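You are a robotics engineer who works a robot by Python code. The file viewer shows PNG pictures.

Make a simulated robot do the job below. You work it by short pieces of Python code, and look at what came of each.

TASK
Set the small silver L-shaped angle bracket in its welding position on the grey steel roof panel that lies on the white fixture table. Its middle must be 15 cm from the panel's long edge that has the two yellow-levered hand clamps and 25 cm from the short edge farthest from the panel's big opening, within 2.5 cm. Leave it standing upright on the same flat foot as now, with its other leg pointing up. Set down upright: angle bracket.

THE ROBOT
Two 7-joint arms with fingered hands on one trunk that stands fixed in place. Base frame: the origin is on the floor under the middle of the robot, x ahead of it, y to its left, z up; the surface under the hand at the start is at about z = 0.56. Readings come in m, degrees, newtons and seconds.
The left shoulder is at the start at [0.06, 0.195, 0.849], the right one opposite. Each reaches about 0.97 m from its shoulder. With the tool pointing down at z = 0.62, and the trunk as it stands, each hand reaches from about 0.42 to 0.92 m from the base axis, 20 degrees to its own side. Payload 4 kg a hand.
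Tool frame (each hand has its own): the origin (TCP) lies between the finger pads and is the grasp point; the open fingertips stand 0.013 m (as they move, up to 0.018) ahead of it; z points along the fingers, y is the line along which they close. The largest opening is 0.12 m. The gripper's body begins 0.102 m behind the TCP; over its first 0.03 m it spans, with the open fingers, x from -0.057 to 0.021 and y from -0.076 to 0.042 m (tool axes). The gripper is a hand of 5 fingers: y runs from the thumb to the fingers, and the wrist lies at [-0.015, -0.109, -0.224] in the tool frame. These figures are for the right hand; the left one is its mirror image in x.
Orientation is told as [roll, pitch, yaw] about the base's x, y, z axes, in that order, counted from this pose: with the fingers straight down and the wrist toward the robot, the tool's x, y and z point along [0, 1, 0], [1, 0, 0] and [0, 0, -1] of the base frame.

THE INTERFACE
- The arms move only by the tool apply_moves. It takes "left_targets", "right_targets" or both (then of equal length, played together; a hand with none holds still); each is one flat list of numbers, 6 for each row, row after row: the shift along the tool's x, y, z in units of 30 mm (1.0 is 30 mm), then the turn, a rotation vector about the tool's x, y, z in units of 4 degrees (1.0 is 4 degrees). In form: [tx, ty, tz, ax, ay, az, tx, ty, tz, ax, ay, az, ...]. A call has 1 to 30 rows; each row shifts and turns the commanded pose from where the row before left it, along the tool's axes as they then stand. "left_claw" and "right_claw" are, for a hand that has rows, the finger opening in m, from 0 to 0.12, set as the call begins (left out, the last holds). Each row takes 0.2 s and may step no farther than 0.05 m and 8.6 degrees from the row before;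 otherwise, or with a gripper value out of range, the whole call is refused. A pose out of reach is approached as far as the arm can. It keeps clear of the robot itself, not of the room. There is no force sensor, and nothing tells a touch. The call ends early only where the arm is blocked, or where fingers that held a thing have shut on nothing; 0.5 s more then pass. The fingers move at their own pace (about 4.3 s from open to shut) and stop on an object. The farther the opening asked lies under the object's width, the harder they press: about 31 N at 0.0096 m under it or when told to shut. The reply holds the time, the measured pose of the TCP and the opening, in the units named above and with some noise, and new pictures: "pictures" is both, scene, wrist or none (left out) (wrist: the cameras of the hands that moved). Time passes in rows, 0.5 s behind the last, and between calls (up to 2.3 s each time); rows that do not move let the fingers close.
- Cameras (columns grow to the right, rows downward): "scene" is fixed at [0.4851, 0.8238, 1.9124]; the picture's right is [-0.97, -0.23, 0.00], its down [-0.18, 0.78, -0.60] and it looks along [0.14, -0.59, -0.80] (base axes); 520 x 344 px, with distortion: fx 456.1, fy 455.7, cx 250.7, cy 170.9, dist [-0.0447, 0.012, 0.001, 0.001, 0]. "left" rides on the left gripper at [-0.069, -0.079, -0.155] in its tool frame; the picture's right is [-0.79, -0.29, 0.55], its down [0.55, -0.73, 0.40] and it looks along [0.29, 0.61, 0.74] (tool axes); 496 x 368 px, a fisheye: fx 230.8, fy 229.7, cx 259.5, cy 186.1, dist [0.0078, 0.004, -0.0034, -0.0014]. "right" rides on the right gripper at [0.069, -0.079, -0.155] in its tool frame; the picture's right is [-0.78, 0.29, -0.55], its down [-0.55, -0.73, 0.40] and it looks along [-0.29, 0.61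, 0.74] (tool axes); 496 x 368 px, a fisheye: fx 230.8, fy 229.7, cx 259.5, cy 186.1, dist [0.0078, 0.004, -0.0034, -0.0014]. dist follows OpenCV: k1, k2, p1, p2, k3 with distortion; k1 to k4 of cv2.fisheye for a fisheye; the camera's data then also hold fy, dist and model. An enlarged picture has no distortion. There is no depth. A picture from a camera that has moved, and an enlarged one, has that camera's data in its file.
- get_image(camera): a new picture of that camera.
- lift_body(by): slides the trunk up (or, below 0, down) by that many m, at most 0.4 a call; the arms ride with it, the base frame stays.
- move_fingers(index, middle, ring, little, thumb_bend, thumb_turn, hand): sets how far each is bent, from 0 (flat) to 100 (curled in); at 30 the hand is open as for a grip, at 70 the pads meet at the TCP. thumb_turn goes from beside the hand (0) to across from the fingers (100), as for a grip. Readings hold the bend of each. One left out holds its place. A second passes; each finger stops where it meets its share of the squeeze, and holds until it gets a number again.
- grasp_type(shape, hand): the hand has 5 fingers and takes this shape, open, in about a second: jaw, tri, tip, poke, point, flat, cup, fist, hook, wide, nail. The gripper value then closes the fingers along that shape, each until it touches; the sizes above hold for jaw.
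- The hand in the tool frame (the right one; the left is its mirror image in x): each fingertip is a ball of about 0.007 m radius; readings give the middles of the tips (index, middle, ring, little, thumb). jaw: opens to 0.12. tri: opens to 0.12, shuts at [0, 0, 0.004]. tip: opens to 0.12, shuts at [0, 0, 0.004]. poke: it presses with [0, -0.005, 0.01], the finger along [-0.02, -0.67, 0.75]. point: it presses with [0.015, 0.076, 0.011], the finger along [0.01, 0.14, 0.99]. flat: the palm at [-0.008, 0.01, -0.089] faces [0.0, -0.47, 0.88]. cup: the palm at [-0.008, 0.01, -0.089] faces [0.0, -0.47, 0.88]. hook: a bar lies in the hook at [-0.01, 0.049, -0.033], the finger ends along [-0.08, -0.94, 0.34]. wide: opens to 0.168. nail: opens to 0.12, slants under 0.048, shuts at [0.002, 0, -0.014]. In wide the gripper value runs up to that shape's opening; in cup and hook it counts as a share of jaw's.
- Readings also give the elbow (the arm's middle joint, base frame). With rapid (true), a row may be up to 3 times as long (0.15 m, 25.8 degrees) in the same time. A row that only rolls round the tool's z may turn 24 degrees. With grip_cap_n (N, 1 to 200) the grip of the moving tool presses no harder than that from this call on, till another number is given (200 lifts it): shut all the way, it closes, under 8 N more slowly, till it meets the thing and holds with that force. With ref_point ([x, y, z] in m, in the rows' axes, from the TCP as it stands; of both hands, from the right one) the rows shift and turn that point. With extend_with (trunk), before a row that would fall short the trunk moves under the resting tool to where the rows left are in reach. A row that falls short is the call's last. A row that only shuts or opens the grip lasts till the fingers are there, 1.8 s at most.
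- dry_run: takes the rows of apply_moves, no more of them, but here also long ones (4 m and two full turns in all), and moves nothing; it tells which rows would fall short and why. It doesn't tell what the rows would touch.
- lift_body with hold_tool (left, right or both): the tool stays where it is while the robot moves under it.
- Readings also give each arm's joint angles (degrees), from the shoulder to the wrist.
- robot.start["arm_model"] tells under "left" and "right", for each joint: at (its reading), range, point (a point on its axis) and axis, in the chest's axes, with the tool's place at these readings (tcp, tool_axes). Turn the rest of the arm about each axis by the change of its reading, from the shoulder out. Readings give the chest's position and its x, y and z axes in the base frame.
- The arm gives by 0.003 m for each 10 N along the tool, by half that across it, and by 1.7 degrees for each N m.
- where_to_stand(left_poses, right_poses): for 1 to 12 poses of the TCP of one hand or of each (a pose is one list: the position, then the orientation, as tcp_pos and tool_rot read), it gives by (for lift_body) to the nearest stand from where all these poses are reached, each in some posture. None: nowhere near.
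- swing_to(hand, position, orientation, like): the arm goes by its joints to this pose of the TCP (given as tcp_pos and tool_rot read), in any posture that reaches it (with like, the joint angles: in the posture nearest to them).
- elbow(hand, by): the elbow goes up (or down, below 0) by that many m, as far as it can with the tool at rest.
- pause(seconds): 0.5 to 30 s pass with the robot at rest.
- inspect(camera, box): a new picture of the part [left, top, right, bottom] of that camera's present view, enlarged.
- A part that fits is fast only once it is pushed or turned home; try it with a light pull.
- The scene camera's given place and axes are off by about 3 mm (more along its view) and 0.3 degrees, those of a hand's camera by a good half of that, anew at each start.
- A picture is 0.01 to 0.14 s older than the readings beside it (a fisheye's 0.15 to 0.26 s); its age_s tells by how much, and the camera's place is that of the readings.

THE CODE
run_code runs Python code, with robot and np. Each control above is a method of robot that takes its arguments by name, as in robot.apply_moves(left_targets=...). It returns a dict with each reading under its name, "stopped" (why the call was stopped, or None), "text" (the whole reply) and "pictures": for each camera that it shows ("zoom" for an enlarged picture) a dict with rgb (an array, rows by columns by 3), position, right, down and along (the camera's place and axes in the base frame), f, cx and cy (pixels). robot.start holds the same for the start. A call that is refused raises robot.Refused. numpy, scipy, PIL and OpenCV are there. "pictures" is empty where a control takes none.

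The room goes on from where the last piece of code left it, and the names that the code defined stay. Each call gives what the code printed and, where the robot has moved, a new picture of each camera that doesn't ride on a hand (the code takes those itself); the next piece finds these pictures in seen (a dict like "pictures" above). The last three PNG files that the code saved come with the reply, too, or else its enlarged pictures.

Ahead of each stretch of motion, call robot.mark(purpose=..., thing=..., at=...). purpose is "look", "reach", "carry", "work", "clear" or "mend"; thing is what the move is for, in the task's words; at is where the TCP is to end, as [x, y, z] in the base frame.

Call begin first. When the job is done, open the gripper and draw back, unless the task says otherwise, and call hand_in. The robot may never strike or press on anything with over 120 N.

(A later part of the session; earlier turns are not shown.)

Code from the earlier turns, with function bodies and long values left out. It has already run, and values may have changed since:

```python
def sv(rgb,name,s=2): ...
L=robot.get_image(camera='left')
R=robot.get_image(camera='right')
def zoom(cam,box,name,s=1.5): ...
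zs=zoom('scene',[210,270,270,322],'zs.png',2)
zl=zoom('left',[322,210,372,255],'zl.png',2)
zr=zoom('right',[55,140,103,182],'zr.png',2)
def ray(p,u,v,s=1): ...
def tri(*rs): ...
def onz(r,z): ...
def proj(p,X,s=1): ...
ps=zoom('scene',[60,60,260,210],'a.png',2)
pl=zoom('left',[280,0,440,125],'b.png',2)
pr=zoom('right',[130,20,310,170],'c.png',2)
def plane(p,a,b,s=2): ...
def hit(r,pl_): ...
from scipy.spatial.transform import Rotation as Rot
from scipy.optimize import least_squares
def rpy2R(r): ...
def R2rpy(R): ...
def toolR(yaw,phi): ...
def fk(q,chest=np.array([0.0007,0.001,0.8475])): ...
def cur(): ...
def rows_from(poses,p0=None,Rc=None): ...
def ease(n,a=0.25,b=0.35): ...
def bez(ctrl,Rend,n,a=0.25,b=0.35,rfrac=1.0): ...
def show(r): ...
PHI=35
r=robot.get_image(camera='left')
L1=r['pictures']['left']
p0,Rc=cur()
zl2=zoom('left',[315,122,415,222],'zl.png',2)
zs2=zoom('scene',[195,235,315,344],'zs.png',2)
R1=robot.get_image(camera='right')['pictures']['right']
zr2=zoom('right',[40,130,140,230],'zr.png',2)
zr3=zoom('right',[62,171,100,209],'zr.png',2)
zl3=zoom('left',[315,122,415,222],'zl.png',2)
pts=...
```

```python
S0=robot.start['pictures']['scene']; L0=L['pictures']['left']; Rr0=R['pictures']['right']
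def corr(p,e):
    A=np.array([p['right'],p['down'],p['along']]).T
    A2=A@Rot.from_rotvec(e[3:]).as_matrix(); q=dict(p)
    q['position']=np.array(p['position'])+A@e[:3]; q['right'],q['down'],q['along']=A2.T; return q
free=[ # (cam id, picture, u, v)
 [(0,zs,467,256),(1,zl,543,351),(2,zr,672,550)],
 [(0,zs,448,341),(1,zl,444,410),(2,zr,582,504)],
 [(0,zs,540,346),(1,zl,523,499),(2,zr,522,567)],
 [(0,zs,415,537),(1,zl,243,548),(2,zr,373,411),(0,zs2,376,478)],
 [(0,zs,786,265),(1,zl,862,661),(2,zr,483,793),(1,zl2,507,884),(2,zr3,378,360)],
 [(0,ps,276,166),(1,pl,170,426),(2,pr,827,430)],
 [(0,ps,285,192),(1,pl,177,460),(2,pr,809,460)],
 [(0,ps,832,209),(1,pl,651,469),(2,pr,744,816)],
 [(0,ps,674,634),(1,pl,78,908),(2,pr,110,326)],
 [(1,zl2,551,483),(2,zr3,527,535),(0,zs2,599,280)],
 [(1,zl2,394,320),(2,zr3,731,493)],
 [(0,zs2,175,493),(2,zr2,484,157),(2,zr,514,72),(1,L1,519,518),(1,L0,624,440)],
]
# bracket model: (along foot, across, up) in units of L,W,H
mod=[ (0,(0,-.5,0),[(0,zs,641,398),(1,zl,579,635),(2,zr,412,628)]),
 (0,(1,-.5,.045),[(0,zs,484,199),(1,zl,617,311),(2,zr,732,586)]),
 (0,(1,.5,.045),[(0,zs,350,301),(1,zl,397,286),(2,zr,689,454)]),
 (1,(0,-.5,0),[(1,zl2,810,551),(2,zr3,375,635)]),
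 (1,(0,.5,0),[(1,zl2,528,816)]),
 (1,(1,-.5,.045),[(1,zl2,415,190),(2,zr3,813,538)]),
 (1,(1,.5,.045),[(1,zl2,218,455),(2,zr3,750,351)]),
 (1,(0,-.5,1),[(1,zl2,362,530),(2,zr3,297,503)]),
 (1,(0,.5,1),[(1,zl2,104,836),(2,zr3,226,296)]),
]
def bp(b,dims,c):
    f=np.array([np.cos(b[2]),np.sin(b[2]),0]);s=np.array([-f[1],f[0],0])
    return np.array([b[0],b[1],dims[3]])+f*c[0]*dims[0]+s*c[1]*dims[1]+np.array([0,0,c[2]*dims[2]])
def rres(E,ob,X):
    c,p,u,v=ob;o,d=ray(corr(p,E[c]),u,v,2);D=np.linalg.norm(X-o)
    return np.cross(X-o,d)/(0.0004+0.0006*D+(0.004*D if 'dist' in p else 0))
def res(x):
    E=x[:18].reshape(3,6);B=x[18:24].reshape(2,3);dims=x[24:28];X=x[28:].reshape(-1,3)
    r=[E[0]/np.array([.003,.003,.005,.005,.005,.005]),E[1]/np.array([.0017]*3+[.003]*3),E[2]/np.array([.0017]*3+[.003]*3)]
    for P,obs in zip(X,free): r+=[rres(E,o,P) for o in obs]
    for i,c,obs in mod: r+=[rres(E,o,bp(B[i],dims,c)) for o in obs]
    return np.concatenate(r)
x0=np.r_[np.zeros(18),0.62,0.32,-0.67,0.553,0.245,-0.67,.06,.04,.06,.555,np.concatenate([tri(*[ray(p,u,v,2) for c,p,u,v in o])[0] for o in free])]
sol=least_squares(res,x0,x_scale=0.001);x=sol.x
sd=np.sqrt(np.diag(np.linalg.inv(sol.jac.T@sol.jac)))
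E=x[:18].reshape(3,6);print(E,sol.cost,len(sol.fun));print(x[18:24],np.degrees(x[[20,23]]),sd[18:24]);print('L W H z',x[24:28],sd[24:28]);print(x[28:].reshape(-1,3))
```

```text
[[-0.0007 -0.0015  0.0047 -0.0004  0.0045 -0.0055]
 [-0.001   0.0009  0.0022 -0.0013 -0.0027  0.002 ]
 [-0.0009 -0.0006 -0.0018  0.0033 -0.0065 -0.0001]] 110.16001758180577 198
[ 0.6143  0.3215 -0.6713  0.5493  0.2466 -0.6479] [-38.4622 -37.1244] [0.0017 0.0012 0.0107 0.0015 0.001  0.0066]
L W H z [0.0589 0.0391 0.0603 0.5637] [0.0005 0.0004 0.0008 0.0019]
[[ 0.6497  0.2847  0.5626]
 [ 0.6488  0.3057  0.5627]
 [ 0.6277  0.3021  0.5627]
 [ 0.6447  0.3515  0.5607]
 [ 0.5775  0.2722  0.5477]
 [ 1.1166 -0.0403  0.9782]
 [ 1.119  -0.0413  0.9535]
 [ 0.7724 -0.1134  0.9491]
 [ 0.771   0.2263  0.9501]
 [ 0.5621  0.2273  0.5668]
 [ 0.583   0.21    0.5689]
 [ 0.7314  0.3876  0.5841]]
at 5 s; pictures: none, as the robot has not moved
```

```python
sol=least_squares(res,x0,x_scale=0.001,loss='cauchy');x=sol.x
E=x[:18].reshape(3,6);X=x[28:].reshape(-1,3)
for P,obs in zip(X,free): print(P,[round(float(np.linalg.norm(rres(E,o,P))),1) for o in obs])
for i,c,obs in mod: print(i,c,[round(float(np.linalg.norm(rres(E,o,bp(x[18:24].reshape(2,3)[i],x[24:28],c)))),1) for o in obs])
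free=[[o for o in obs if np.linalg.norm(rres(E,o,P))<2.5] for P,obs in zip(X,free)]; free=[o for o in free if len(o)>1]
x0=np.r_[x[:28],np.concatenate([tri(*[ray(p,u,v,2) for c,p,u,v in o])[0] for o in free])]
sol=least_squares(res,x0,x_scale=0.001);x=sol.x
sd=np.sqrt(np.diag(np.linalg.inv(sol.jac.T@sol.jac)))
E=x[:18].reshape(3,6);print(E,sol.cost,len(sol.fun));print(x[18:24],np.degrees(x[[20,23]]),sd[18:24]);print('L W H z',x[24:28],sd[24:28]);print(x[28:].reshape(-1,3))
cs,cl,cr=corr(ps,E[0]),corr(pl,E[1]),corr(pr,E[2])
LS=plane(cs,(905,195),(733,690)); SS=plane(cs,(170,0),(860,113)); SL=plane(cl,(150,281),(870,304))
print('long',hit(ray(cr,0,335,2),LS),hit(ray(cr,772,910,2),LS),hit(ray(cl,45,990,2),LS),hit(ray(cl,838,410,2),LS))
print('short',hit(ray(cr,992,505,2),SS),hit(ray(cr,906,812,2),SS),hit(ray(cr,992,505,2),SL),hit(ray(cr,906,812,2),SL))
```

```text
[0.6504 0.2799 0.5629] [0.2, 0.3, 0.1]
[0.6496 0.301  0.5629] [0.2, 0.1, 0.0]
[0.6284 0.2974 0.563 ] [0.3, 0.2, 0.0]
[0.6456 0.3469 0.5605] [0.2, 0.1, 0.2, 0.1]
[0.5776 0.2636 0.5603] [0.2, 0.0, 0.1, 27.1, 0.4]
[ 1.1205 -0.0448  0.9797] [0.3, 2.8, 0.4]
[ 1.1221 -0.0465  0.9552] [0.2, 0.3, 0.2]
[ 0.773  -0.1179  0.9508] [1.1, 0.8, 0.2]
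[0.7713 0.2229 0.9514] [0.6, 0.5, 0.1]
[0.5623 0.2247 0.5632] [0.1, 0.1, 0.1]
[0.5847 0.2076 0.5633] [0.1, 0.2]
[0.7328 0.3838 0.5828] [0.1, 0.3, 0.4, 0.6, 0.6]
0 (0, -0.5, 0) [0.3, 0.1, 0.5]
0 (1, -0.5, 0.045) [0.1, 0.1, 0.3]
0 (1, 0.5, 0.045) [0.5, 0.3, 0.2]
1 (0, -0.5, 0) [0.6, 0.4]
1 (0, 0.5, 0) [0.4]
1 (1, -0.5, 0.045) [0.7, 0.4]
1 (1, 0.5, 0.045) [0.6, 0.4]
1 (0, -0.5, 1) [0.5, 0.7]
1 (0, 0.5, 1) [0.2, 1.1]
[[ 0.0001 -0.0015  0.0043  0.0025  0.0032 -0.0056]
 [ 0.0013 -0.0001  0.0017  0.0023 -0.0011  0.0002]
 [ 0.0004 -0.0002 -0.0023  0.0009 -0.0011 -0.0001]] 8.529218277617439 192
[ 0.6171  0.3176 -0.672   0.5508  0.2448 -0.6512] [-38.5015 -37.3109] [0.0017 0.0012 0.0105 0.0015 0.0011 0.0066]
L W H z [0.0599 0.0397 0.0609 0.5579] [0.0005 0.0005 0.0008 0.002 ]
[[ 0.6518  0.2797  0.5611]
 [ 0.651   0.3008  0.5611]
 [ 0.6298  0.2972  0.5612]
 [ 0.647   0.3468  0.5587]
 [ 0.579   0.2634  0.5584]
 [ 1.1215 -0.0445  0.9782]
 [ 1.1225 -0.0467  0.954 ]
 [ 0.7737 -0.118   0.9498]
 [ 0.7725  0.2225  0.9499]
 [ 0.5638  0.2245  0.5612]
 [ 0.5862  0.2073  0.5614]
 [ 0.7341  0.3835  0.5813]]
long [0.7299 0.2357 0.9486] [ 0.7304 -0.1526  0.9493] [0.7286 0.266  0.9537] [ 0.7305 -0.16    0.9489]
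short [ 1.2762 -0.1953  0.9648] [ 0.8629 -0.2078  0.954 ] [ 1.291  -0.1981  0.9596] [ 0.8671 -0.2094  0.9512]
at 5 s; pictures: none, as the robot has not moved
```

```python
ZT=0.558
Rg=toolR(-37.4,PHI); G=np.array([0.552,0.244,0.601])-0.004*Rg[:,2]
path=bez([G+[0.004,0.005,0.04],G],Rg,7,a=0.3,b=0.5,rfrac=0.6)
rows=rows_from(path); print(G); print(robot.dry_run(left_targets=rows)['text'])
```

```text
[0.5506 0.2422 0.6043]
every row is in reach
left fingertips at the last pose, as now bent (base frame): [[0.574, 0.218, 0.595], [0.583, 0.23, 0.605], [0.532, 0.232, 0.672], [0.536, 0.238, 0.685], [0.527, 0.263, 0.601]]
at 5 s; pictures: scene
```

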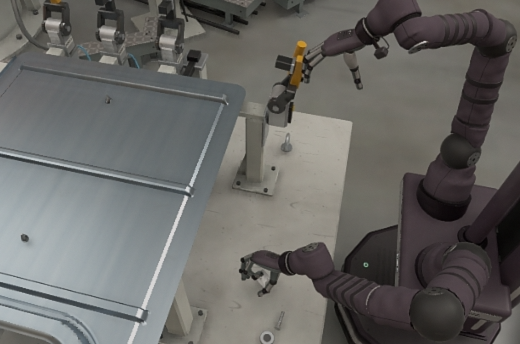

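```python
robot.mark(purpose='reach',thing='angle bracket',at=[float(v) for v in G])
state=robot.apply_moves(left_targets=rows,left_claw=0.036); show(state)
L2=robot.get_image(camera='left')['pictures']['left']; sv(L2['rgb'],'l.png')
zl4=zoom('left',[215,160,355,300],'zl.png',2)
B=x[21:24];dims=x[24:28]
for c in ((0,-.5,0),(0,-.5,1),(0,.5,1),(1,-.5,.045)): print(c,proj(corr(zl4,E[1]),bp(B,dims,c),2))
```

```text
stopped None
t 7.3
left_tcp_pos [0.5505, 0.2402, 0.6037]
left_tool_rot [35.0, 0.2, -37.4]
left_width 0.0361
left_bend [58.0, 58.0, 95.0, 96.0, 58.0, 100.0]
left_fingertips [[-0.0087, 0.0245, 0.0052], [0.0089, 0.0257, 0.0038], [0.0244, -0.0099, -0.0649], [0.0375, -0.0106, -0.0728], [-0.0006, -0.0259, 0.0042]]
left_joint angles [54.7, 42.8, 41.5, 139.4, -163.5, 48.8, 69.3]
left_elbow [0.2292, 0.4633, 1.0034]
right_tcp_pos [0.4791, -0.0991, 1.1173]
chest position [0.001, 0.0012, 0.8477]
(0, -0.5, 0) [714.5171 425.7598]
(0, -0.5, 1) [298.8508 462.7748]
(0, 0.5, 1) [200.5046 628.7834]
(1, -0.5, 0.045) [521.1507 105.9765]
at 7 s; pictures: scene, l.png, zl.png
```

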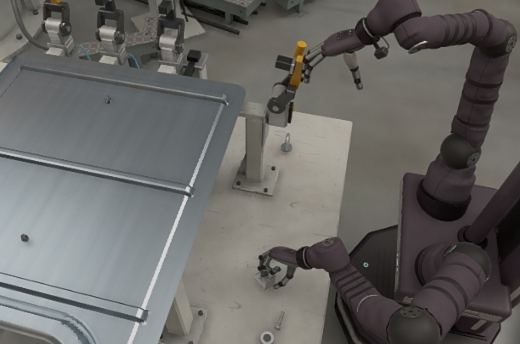

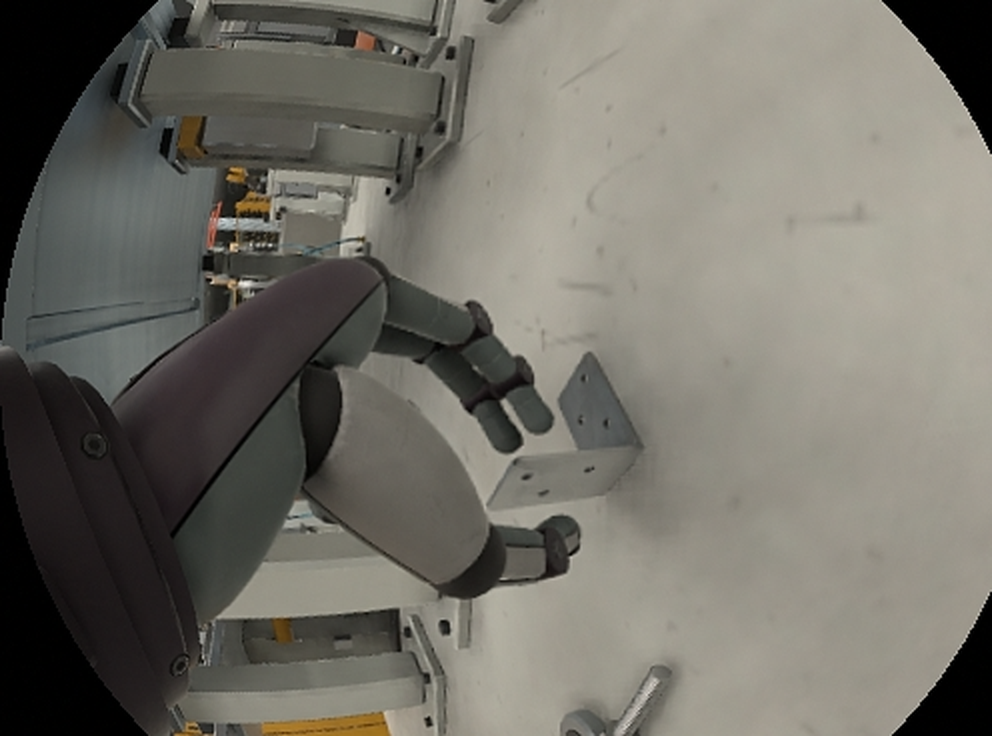

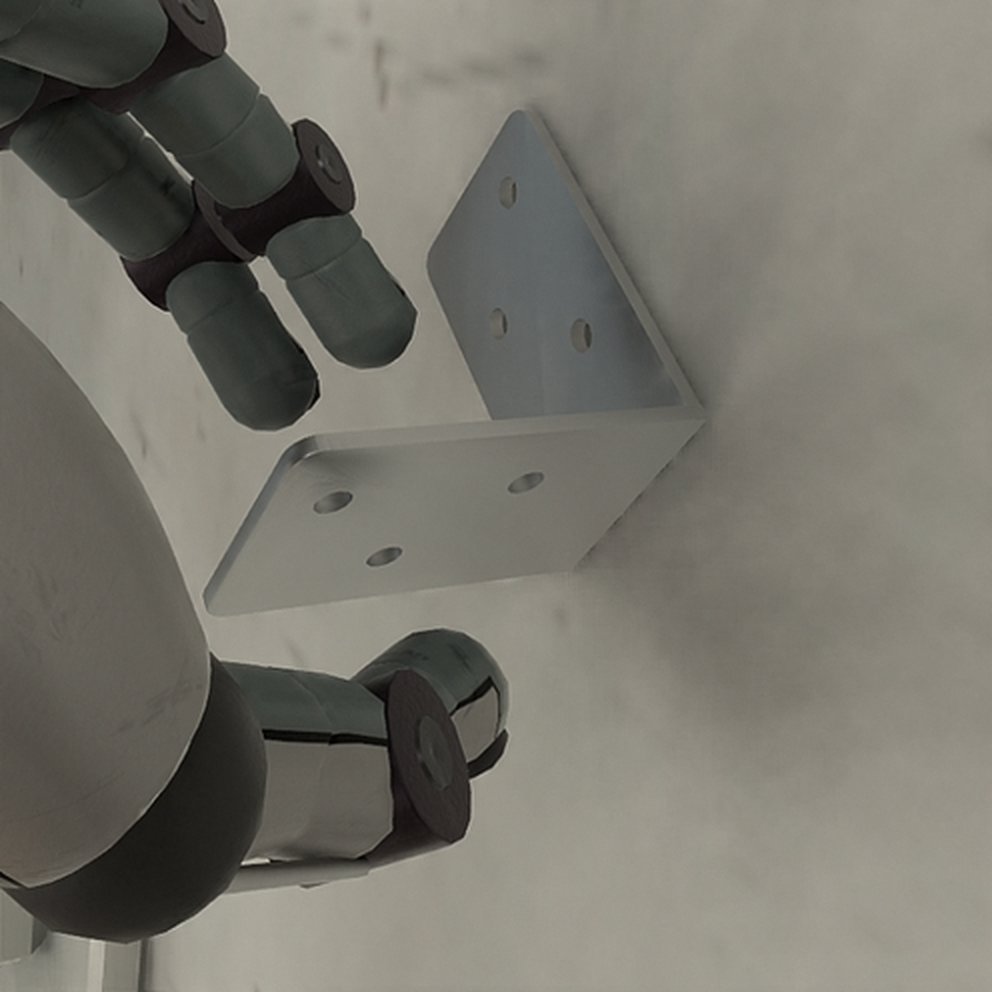

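```python
state=robot.apply_moves(left_targets=[0]*6,left_claw=0.0); show(state)
zl5=zoom('left',[215,160,355,300],'zl.png',2)
zs5=zoom('scene',[235,250,305,305],'zs.png',2)
zr5=zoom('right',[55,165,105,215],'zr.png',2)
```

```text
stopped None
t 9.7
left_tcp_pos [0.5505, 0.2401, 0.6039]
left_tool_rot [35.0, 0.1, -37.4]
left_width 0.0
left_bend [70.0, 71.0, 100.0, 100.0, 70.0, 100.0]
left_fingertips [[-0.0068, 0.0049, 0.0048], [0.0105, 0.0031, 0.0037], [0.0244, -0.0079, -0.0752], [0.0375, -0.0089, -0.0803], [-0.0028, -0.0053, 0.0032]]
left_joint angles [54.8, 42.8, 41.5, 139.4, -163.6, 48.8, 69.3]
left_elbow [0.2292, 0.4633, 1.0034]
right_tcp_pos [0.4791, -0.0992, 1.1173]
chest position [0.001, 0.0012, 0.8477]
at 10 s; pictures: scene, zl.png, zs.png, zr.png
```

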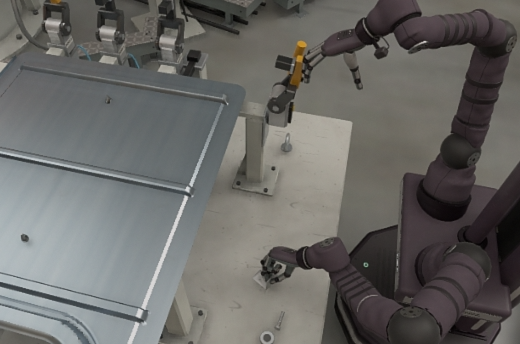

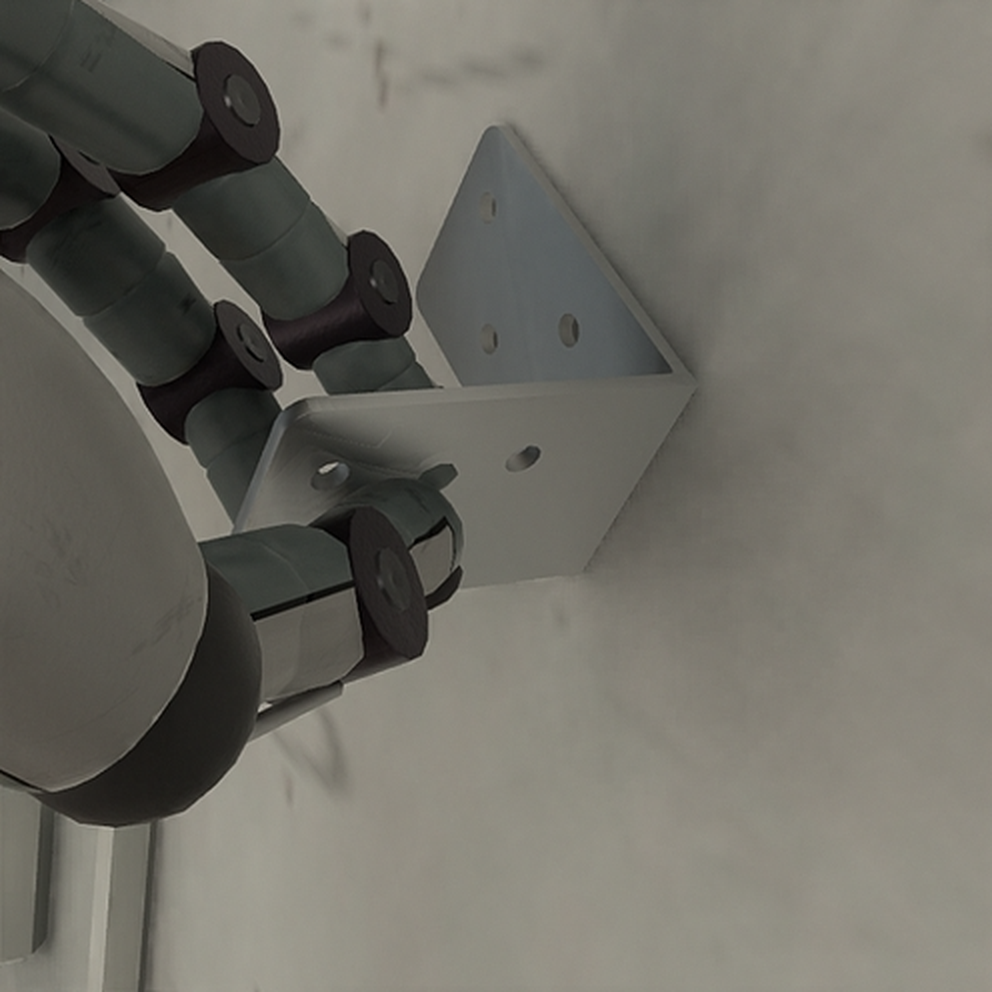

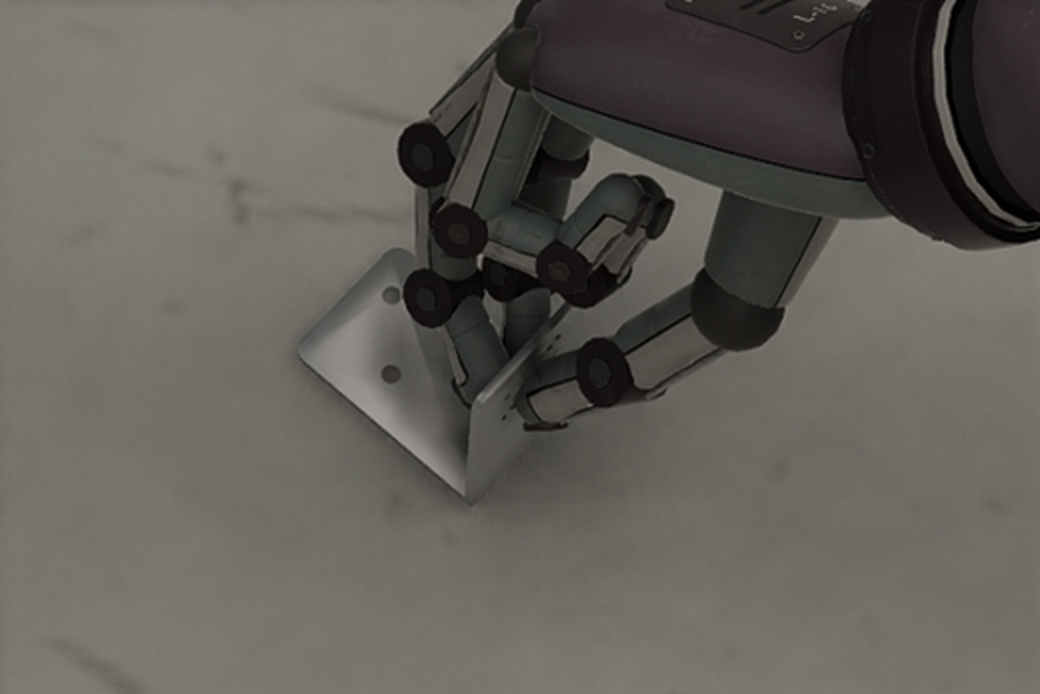

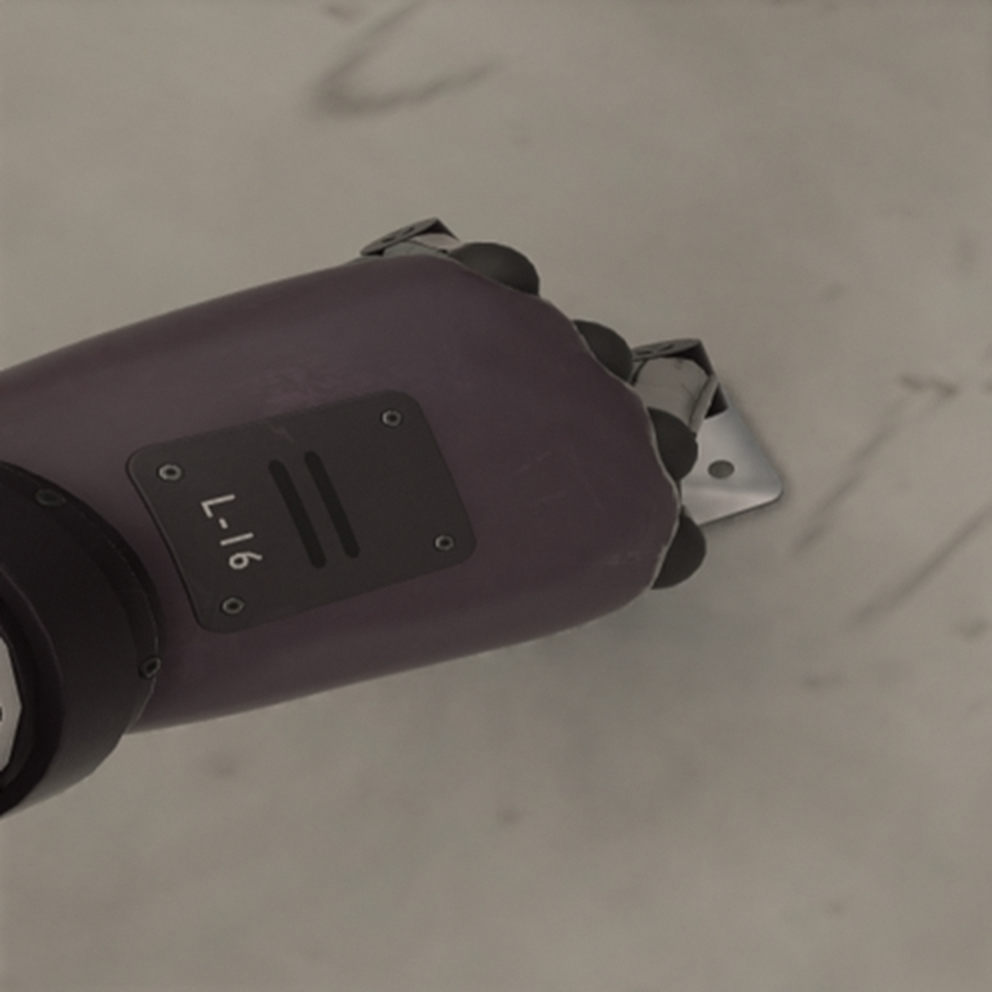

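```python
Gp,GR=cur()
robot.mark(purpose='carry',thing='angle bracket',at=[0.858,0.056,0.999])
path=bez([Gp+[0,0,0.08],Gp+[0.04,-0.01,0.16]],GR,8,a=0.5,b=0.3)
rows=rows_from(path); d=robot.dry_run(left_targets=rows)['text']; print(d)
assert d.startswith('every row')
state=robot.apply_moves(left_targets=rows); show(state)
zl6=zoom('left',[215,160,355,300],'zl.png',2)
zs6=zoom('scene',[215,215,305,285],'zs.png',2)
```

```text
every row is in reach
left fingertips at the last pose, as now bent (base frame): [[0.593, 0.225, 0.756], [0.6, 0.237, 0.768], [0.57, 0.217, 0.839], [0.574, 0.223, 0.852], [0.586, 0.234, 0.761]]
stopped None
t 11.8
left_tcp_pos [0.5912, 0.2306, 0.7644]
left_tool_rot [35.0, 0.0, -37.5]
left_width 0.0
left_bend [70.0, 71.0, 100.0, 100.0, 70.0, 100.0]
left_fingertips [[-0.007, 0.0051, 0.0057], [0.0081, 0.0032, 0.003], [0.0244, -0.0066, -0.0775], [0.0385, -0.007, -0.0842], [-0.0028, -0.0053, 0.0032]]
left_joint angles [48.8, 16.6, 51.6, 135.0, -129.7, 29.1, 58.8]
left_elbow [0.1636, 0.3775, 1.135]
right_tcp_pos [0.4792, -0.0993, 1.1173]
chest position [0.001, 0.001, 0.8476]
at 12 s; pictures: scene, zl.png, zs.png
```

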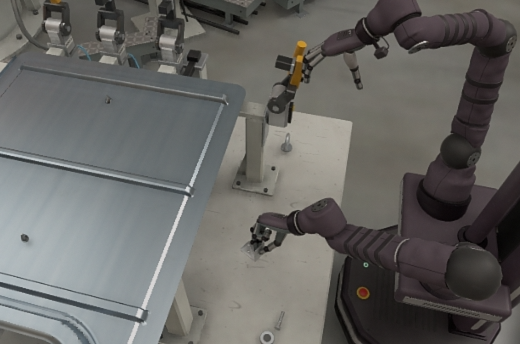

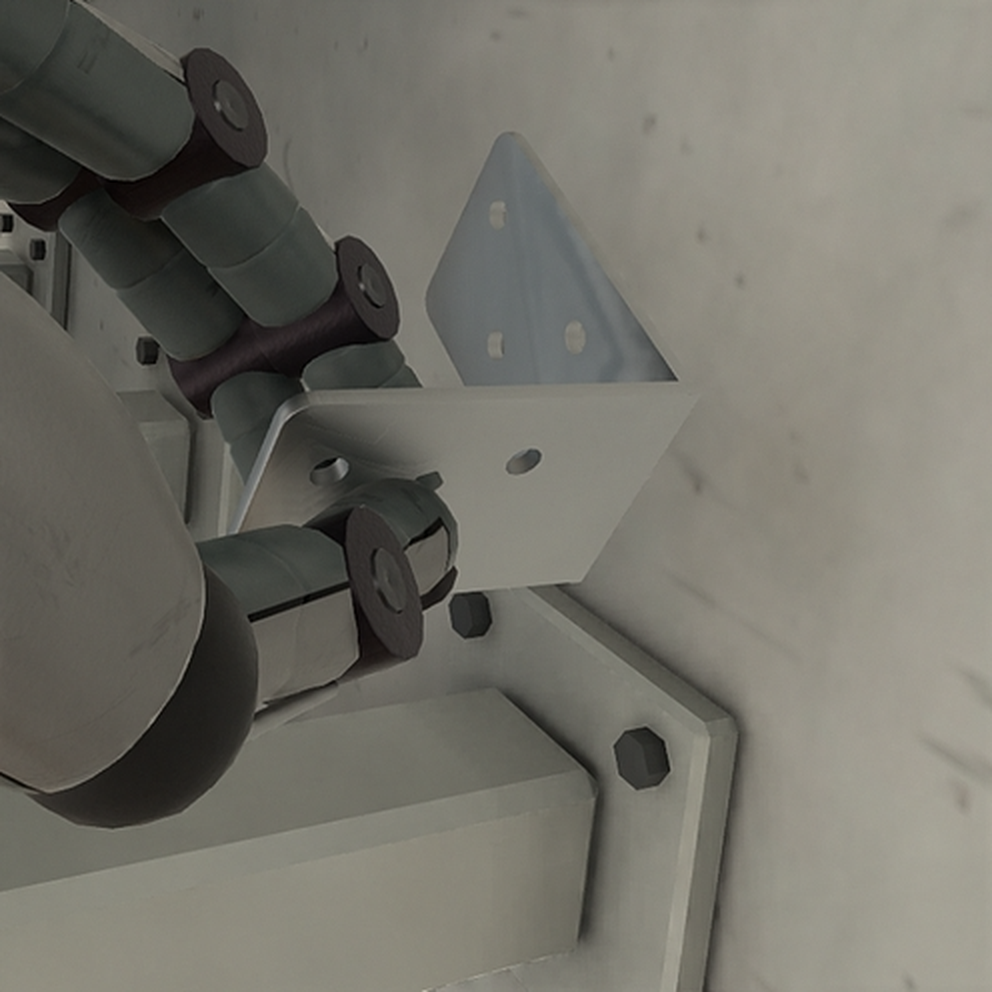

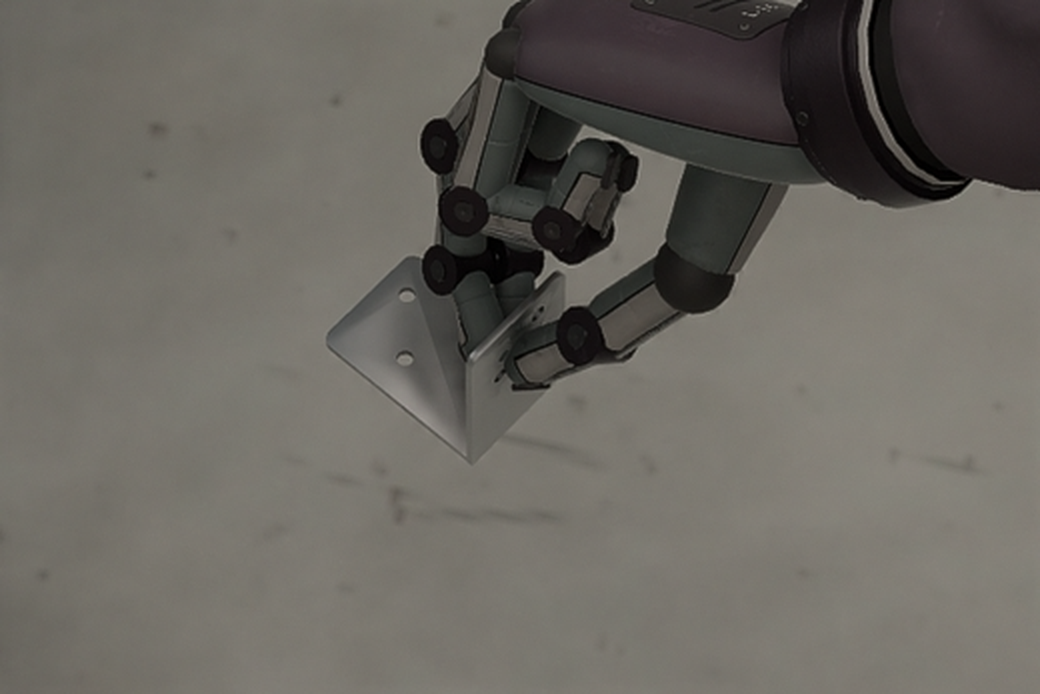

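```python
state=robot.lift_body(by=0.30); show(state)
zl7=zoom('left',[215,160,355,300],'zl.png',2)
p,_=cur(); u,v=proj(S0,p+[0.015,-0.01,-0.02]); zs7=zoom('scene',[int(u-45),int(v-35),int(u+45),int(v+35)],'zs.png',2)
R2=robot.get_image(camera='right')['pictures']['right']; sv(R2['rgb'],'r.png')
```

```text
stopped None
t 16.2
left_tcp_pos [0.592, 0.2306, 1.065]
left_tool_rot [35.2, 0.1, -37.6]
left_width 0.0
left_bend [71.0, 71.0, 97.0, 98.0, 75.0, 100.0]
left_fingertips [[-0.0095, 0.0012, 0.0041], [0.0082, -0.0005, 0.0047], [0.024, -0.0092, -0.0691], [0.0372, -0.0102, -0.0759], [0.0137, 0.0102, -0.0052]]
left_joint angles [48.2, 16.2, 50.8, 135.0, -130.1, 28.8, 59.3]
left_elbow [0.1631, 0.3751, 1.4349]
right_tcp_pos [0.4782, -0.0997, 1.4161]
chest position [0.0015, 0.0014, 1.1476]
at 17 s; pictures: scene, zl.png, zs.png, r.png
```

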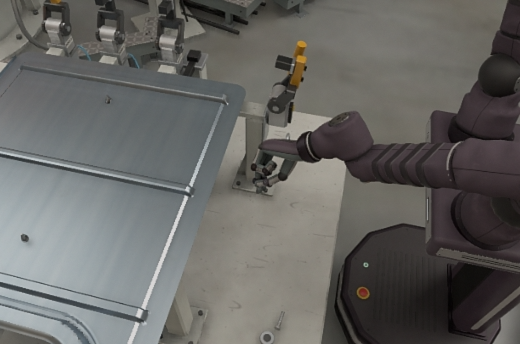

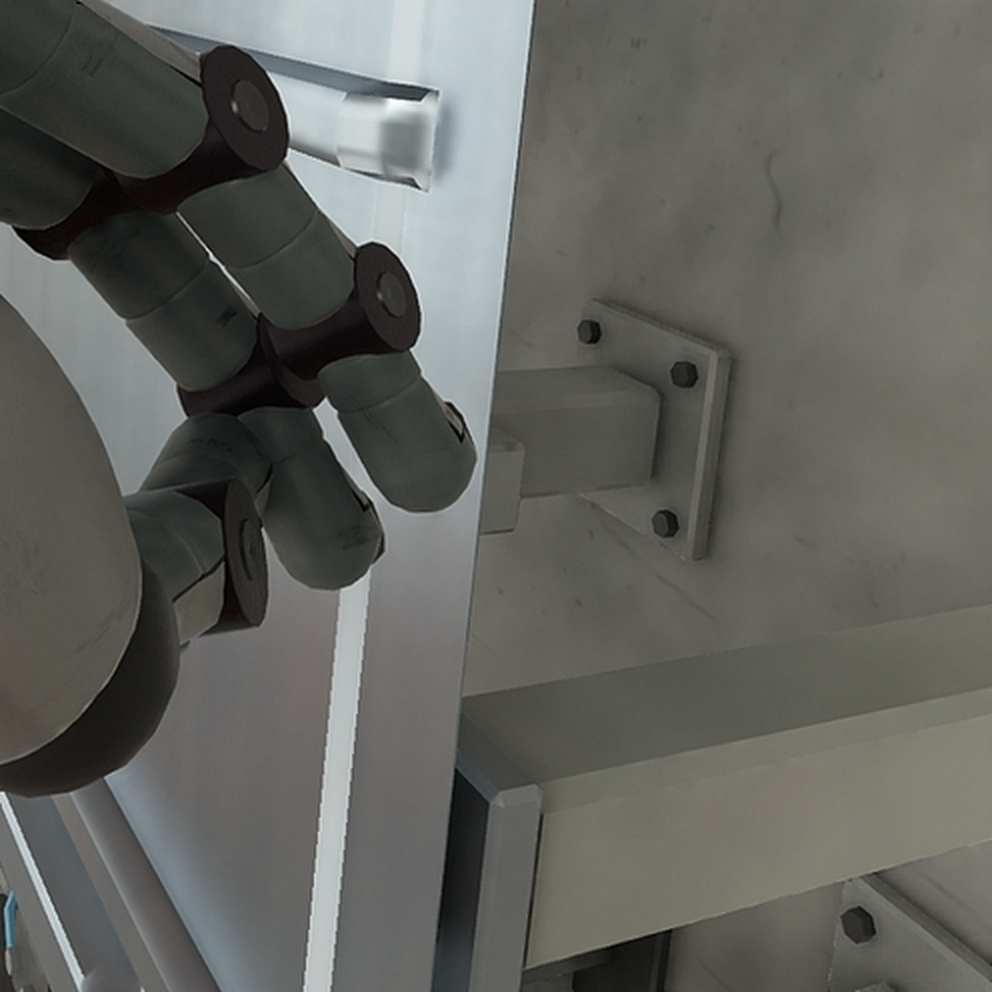

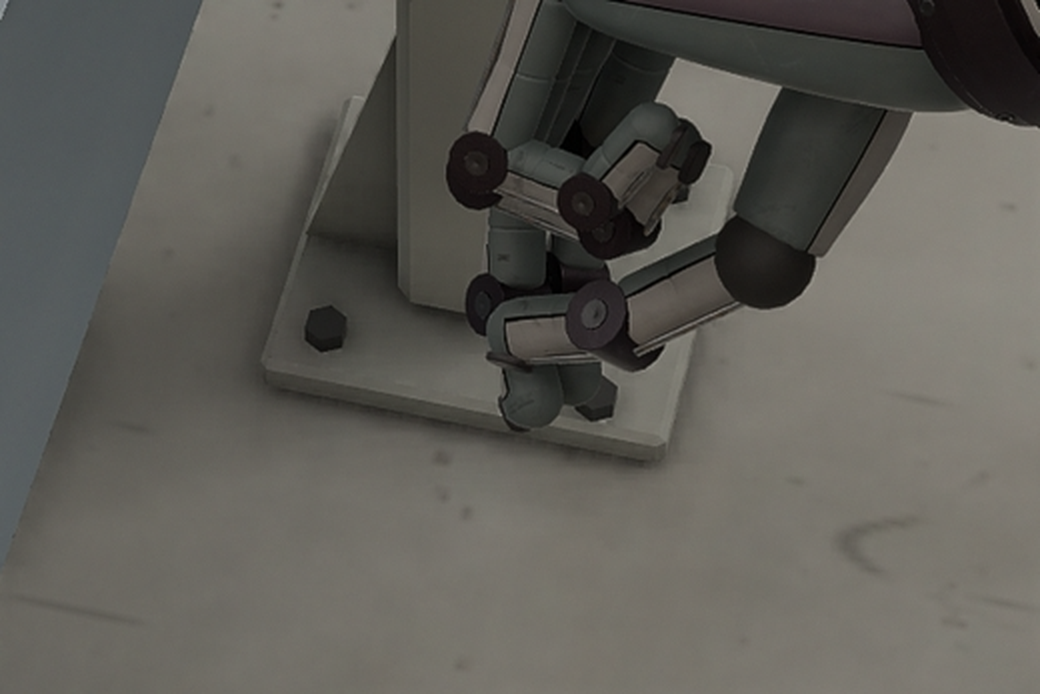

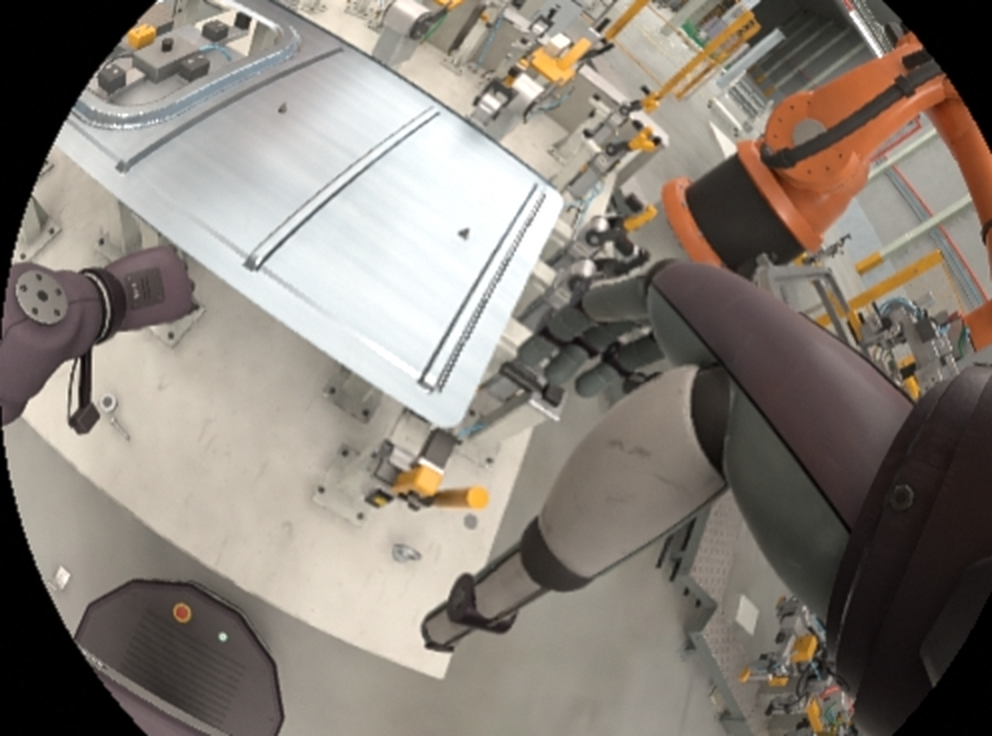

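```python
print(state['text'])
print(onz(ray(R2,62,577,2),0.01))
zf=zoom('right',[16,272,48,304],'zr.png',2)
L3=robot.get_image(camera='left')['pictures']['left']; sv(L3['rgb'],'l.png')
S3=robot.get_image(camera='scene')['pictures']['scene']; sv(S3['rgb'],'scene.png',2.5)
print({k:v for k,v in zf.items() if k!='rgb'})
```

```text
t: 16.2
left_tcp_pos: [0.592, 0.2306, 1.065]
left_tool_rot: [35.2, 0.1, -37.6]
left_width: 0.0
left_shape: tri
left_bend: [71.0, 71.0, 97.0, 98.0, 75.0, 100.0]
left_fingertips: [[-0.0095, 0.0012, 0.0041], [0.0082, -0.0005, 0.0047], [0.024, -0.0092, -0.0691], [0.0372, -0.0102, -0.0759], [0.0137, 0.0102, -0.0052]]
left_joint angles: [48.2, 16.2, 50.8, 135.0, -130.1, 28.8, 59.3]
left_elbow: [0.1631, 0.3751, 1.4349]
right_tcp_pos: [0.4782, -0.0997, 1.4161]
right_tool_rot: [0.0, 0.1, 0.0]
right_width: 0.1195
right_shape: jaw
right_bend: [30.0, 30.0, 30.0, 30.0, 30.0, 97.0]
right_fingertips: [[0.006, 0.0671, 0.0052], [-0.0112, 0.0668, 0.0049], [-0.028, 0.0682, -0.0004], [-0.0432, 0.0695, -0.018], [-0.0004, -0.0667, 0.0018]]
right_joint angles: [-39.5, -0.1, 6.1, 89.5, -39.5, 77.5, 43.1]
right_elbow: [0.0893, -0.2891, 1.4906]
trunk travel left (down, up): [-0.571, 0.019]
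chest position: [0.0015, 0.0014, 1.1476]
chest axes: [[1.0, 0.0, -0.0013], [0.0, 1.0, -0.0003], [0.0013, 0.0003, 1.0]]
[0.0422 0.4627 0.01  ]
{'position': array([ 0.399 , -0.0317,  1.5699]), 'right': array([ 0.2928, -0.7833,  0.5483]), 'down': array([-0.736 , -0.5507, -0.3938]), 'along': array([ 0.6104, -0.2883, -0.7378]), 'f': 314.4, 'cx': 674.0, 'cy': -178.4, 'age_s': 0.2}
at 17 s; pictures: zr.png, l.png, scene.png
```

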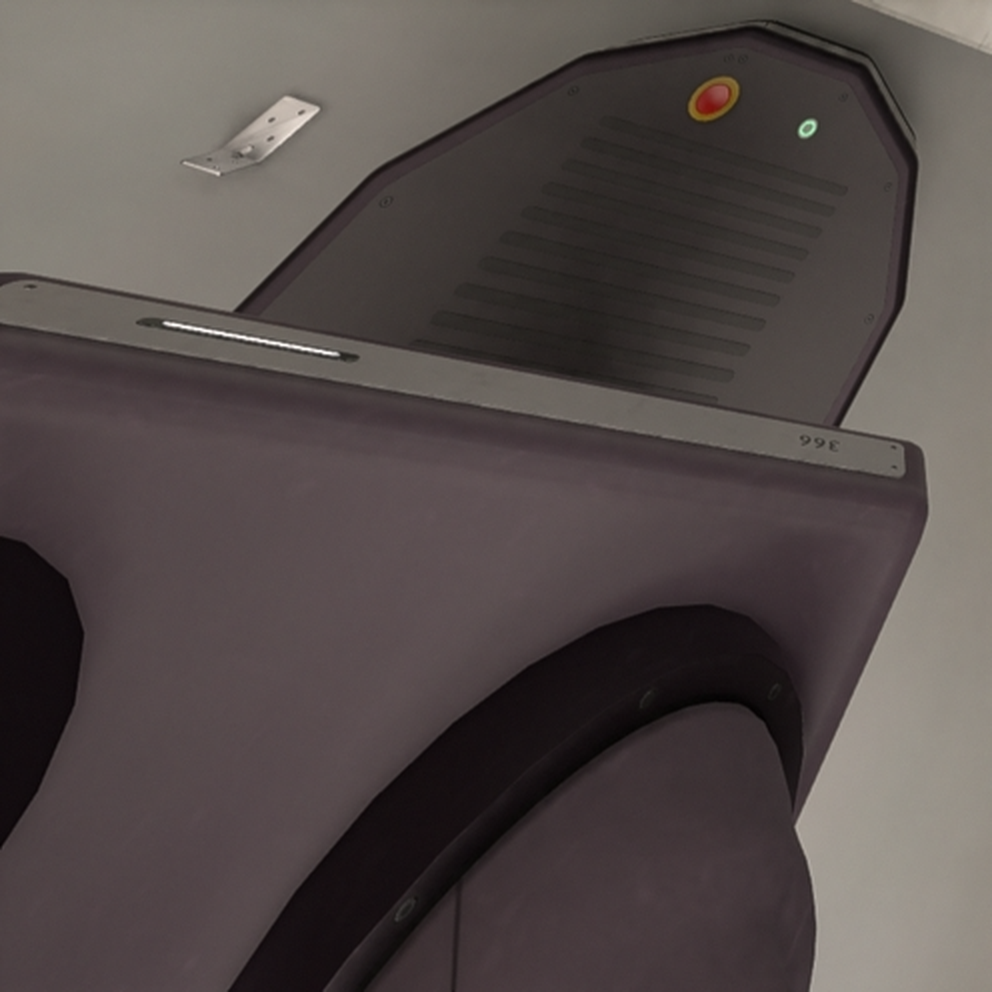

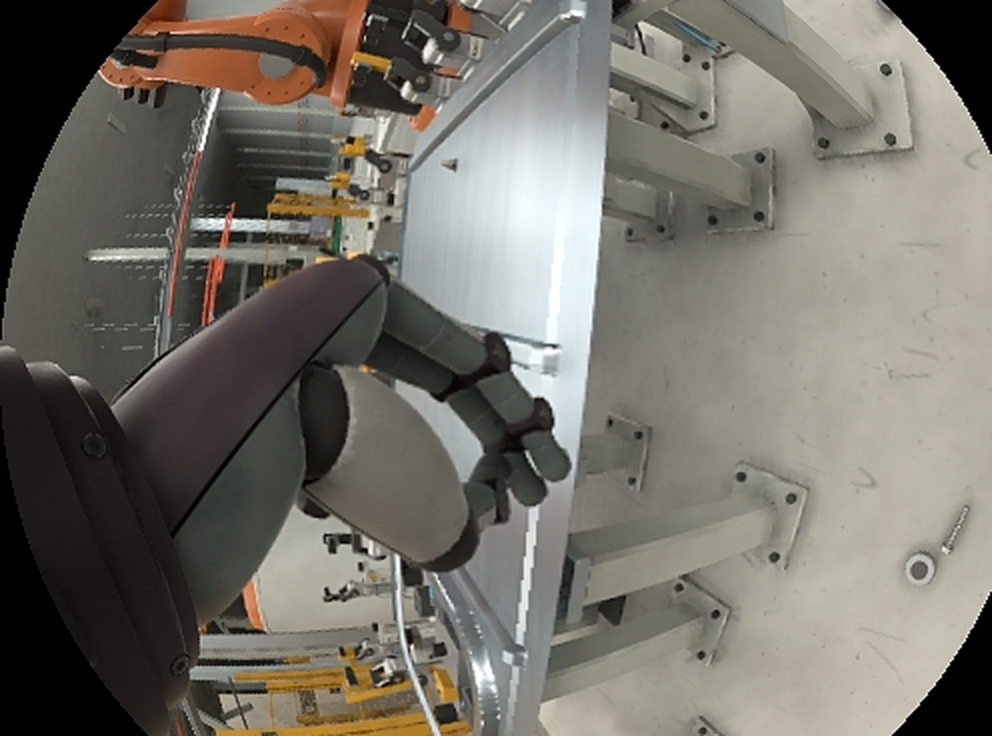

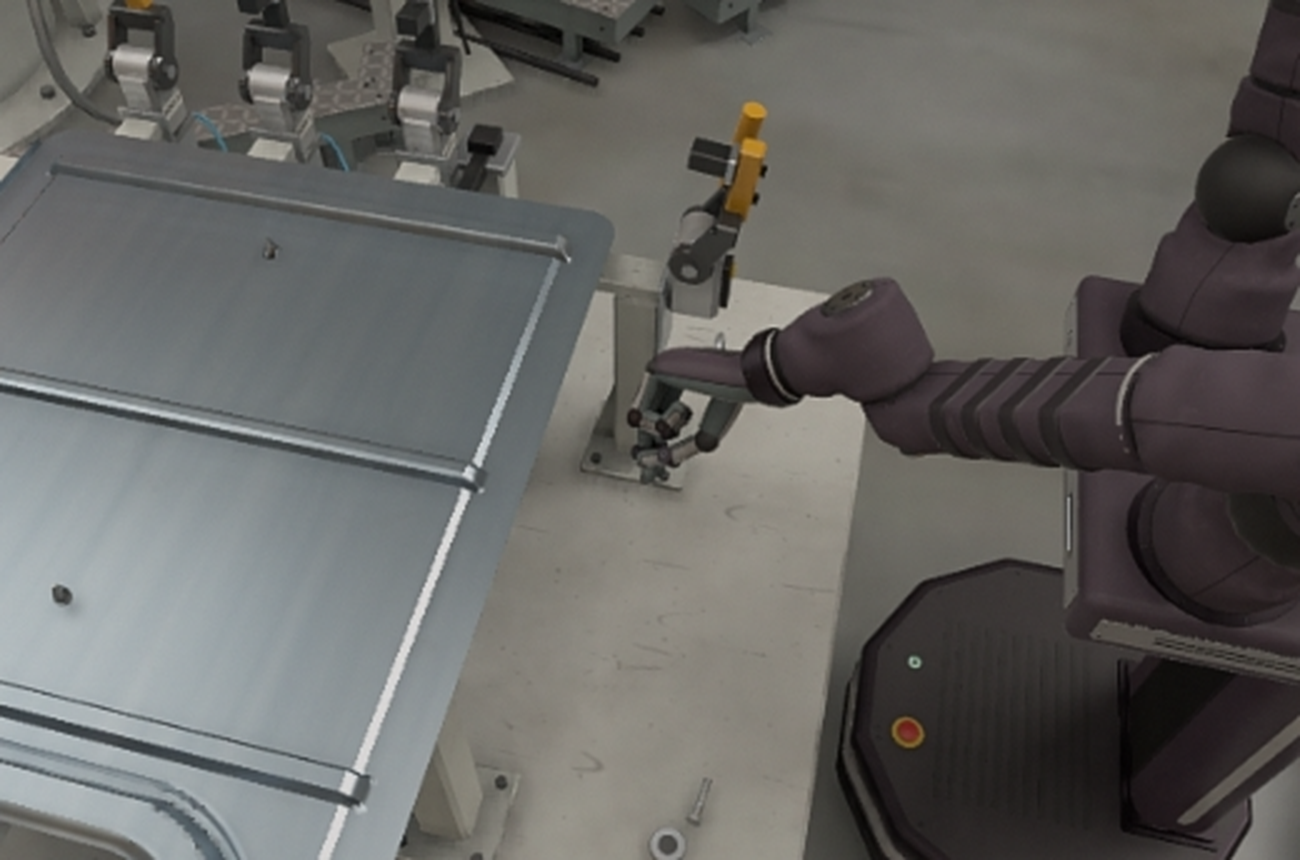

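```python
zf2=zoom('right',[25,281,38,296],'zr.png',2)
print({k:v for k,v in zf2.items() if k!='rgb'})
crop=np.asarray(zf['rgb'])[35:105,80:175]; sv(crop,'crop.png',10)
cf=corr(zf,E[2])
for k,uv,z in (('toe L',(286,95),0.003),('toe R',(323,107),0.003),('heel R',(259,162),0.0),('heel L',(222,147),0.003),('top L',(179,162),0.06),('top R',(219,175),0.06),('far',(302,112),.003),('mid',(271,121),.003),('near',(270,139),.003)):
    print(k,onz(ray(cf,*uv,2),z))
for uv in ((237,313),(385,162),(580,57),(770,22)):
    print('base',[onz(ray(cf,*uv,2),z) for z in (0.2,0.3)])
print('estop',tri(ray(cf,714,99,2),ray(corr(S3,E[0]),907,732,2.5),ray(corr(L0,E[1]),914,603,2)))
for uv in ((880,304),(805,858)): print('table edge',onz(ray(corr(S0,E[0]),*uv,2.5),0.558))
```

```text
{'position': array([ 0.399 , -0.0317,  1.5699]), 'right': array([ 0.2928, -0.7833,  0.5483]), 'down': array([-0.736 , -0.5507, -0.3938]), 'along': array([ 0.6104, -0.2883, -0.7378]), 'f': 1678.9, 'cx': 3109.9, 'cy': -1047.0, 'age_s': 0.2}
toe L [0.0649 0.4859 0.003 ]
toe R [0.0633 0.4463 0.003 ]
heel R [0.0041 0.4504 0.    ]
heel L [0.0094 0.4898 0.003 ]
top L [0.0046 0.4889 0.06  ]
top R [0.0021 0.4506 0.06  ]
far [0.0543 0.4586 0.003 ]
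mid [0.0401 0.475  0.003 ]
near [0.0253 0.4604 0.003 ]
base [array([-0.048 ,  0.2989,  0.2   ]), array([-0.0155,  0.2748,  0.3   ])]
base [array([0.0768, 0.3001, 0.2   ]), array([0.1002, 0.276 , 0.3   ])]
base [array([0.2074, 0.2227, 0.2   ]), array([0.2213, 0.2042, 0.3   ])]
base [array([0.3035, 0.0637, 0.2   ]), array([0.3104, 0.0568, 0.3   ])]
estop (array([0.2156, 0.0574, 0.25  ]), [1.0, 1.3, 1.7])
table edge [ 0.3718 -0.528   0.558 ]
table edge [0.3689 0.3807 0.558 ]
at 17 s; pictures: zr.png, crop.png
```

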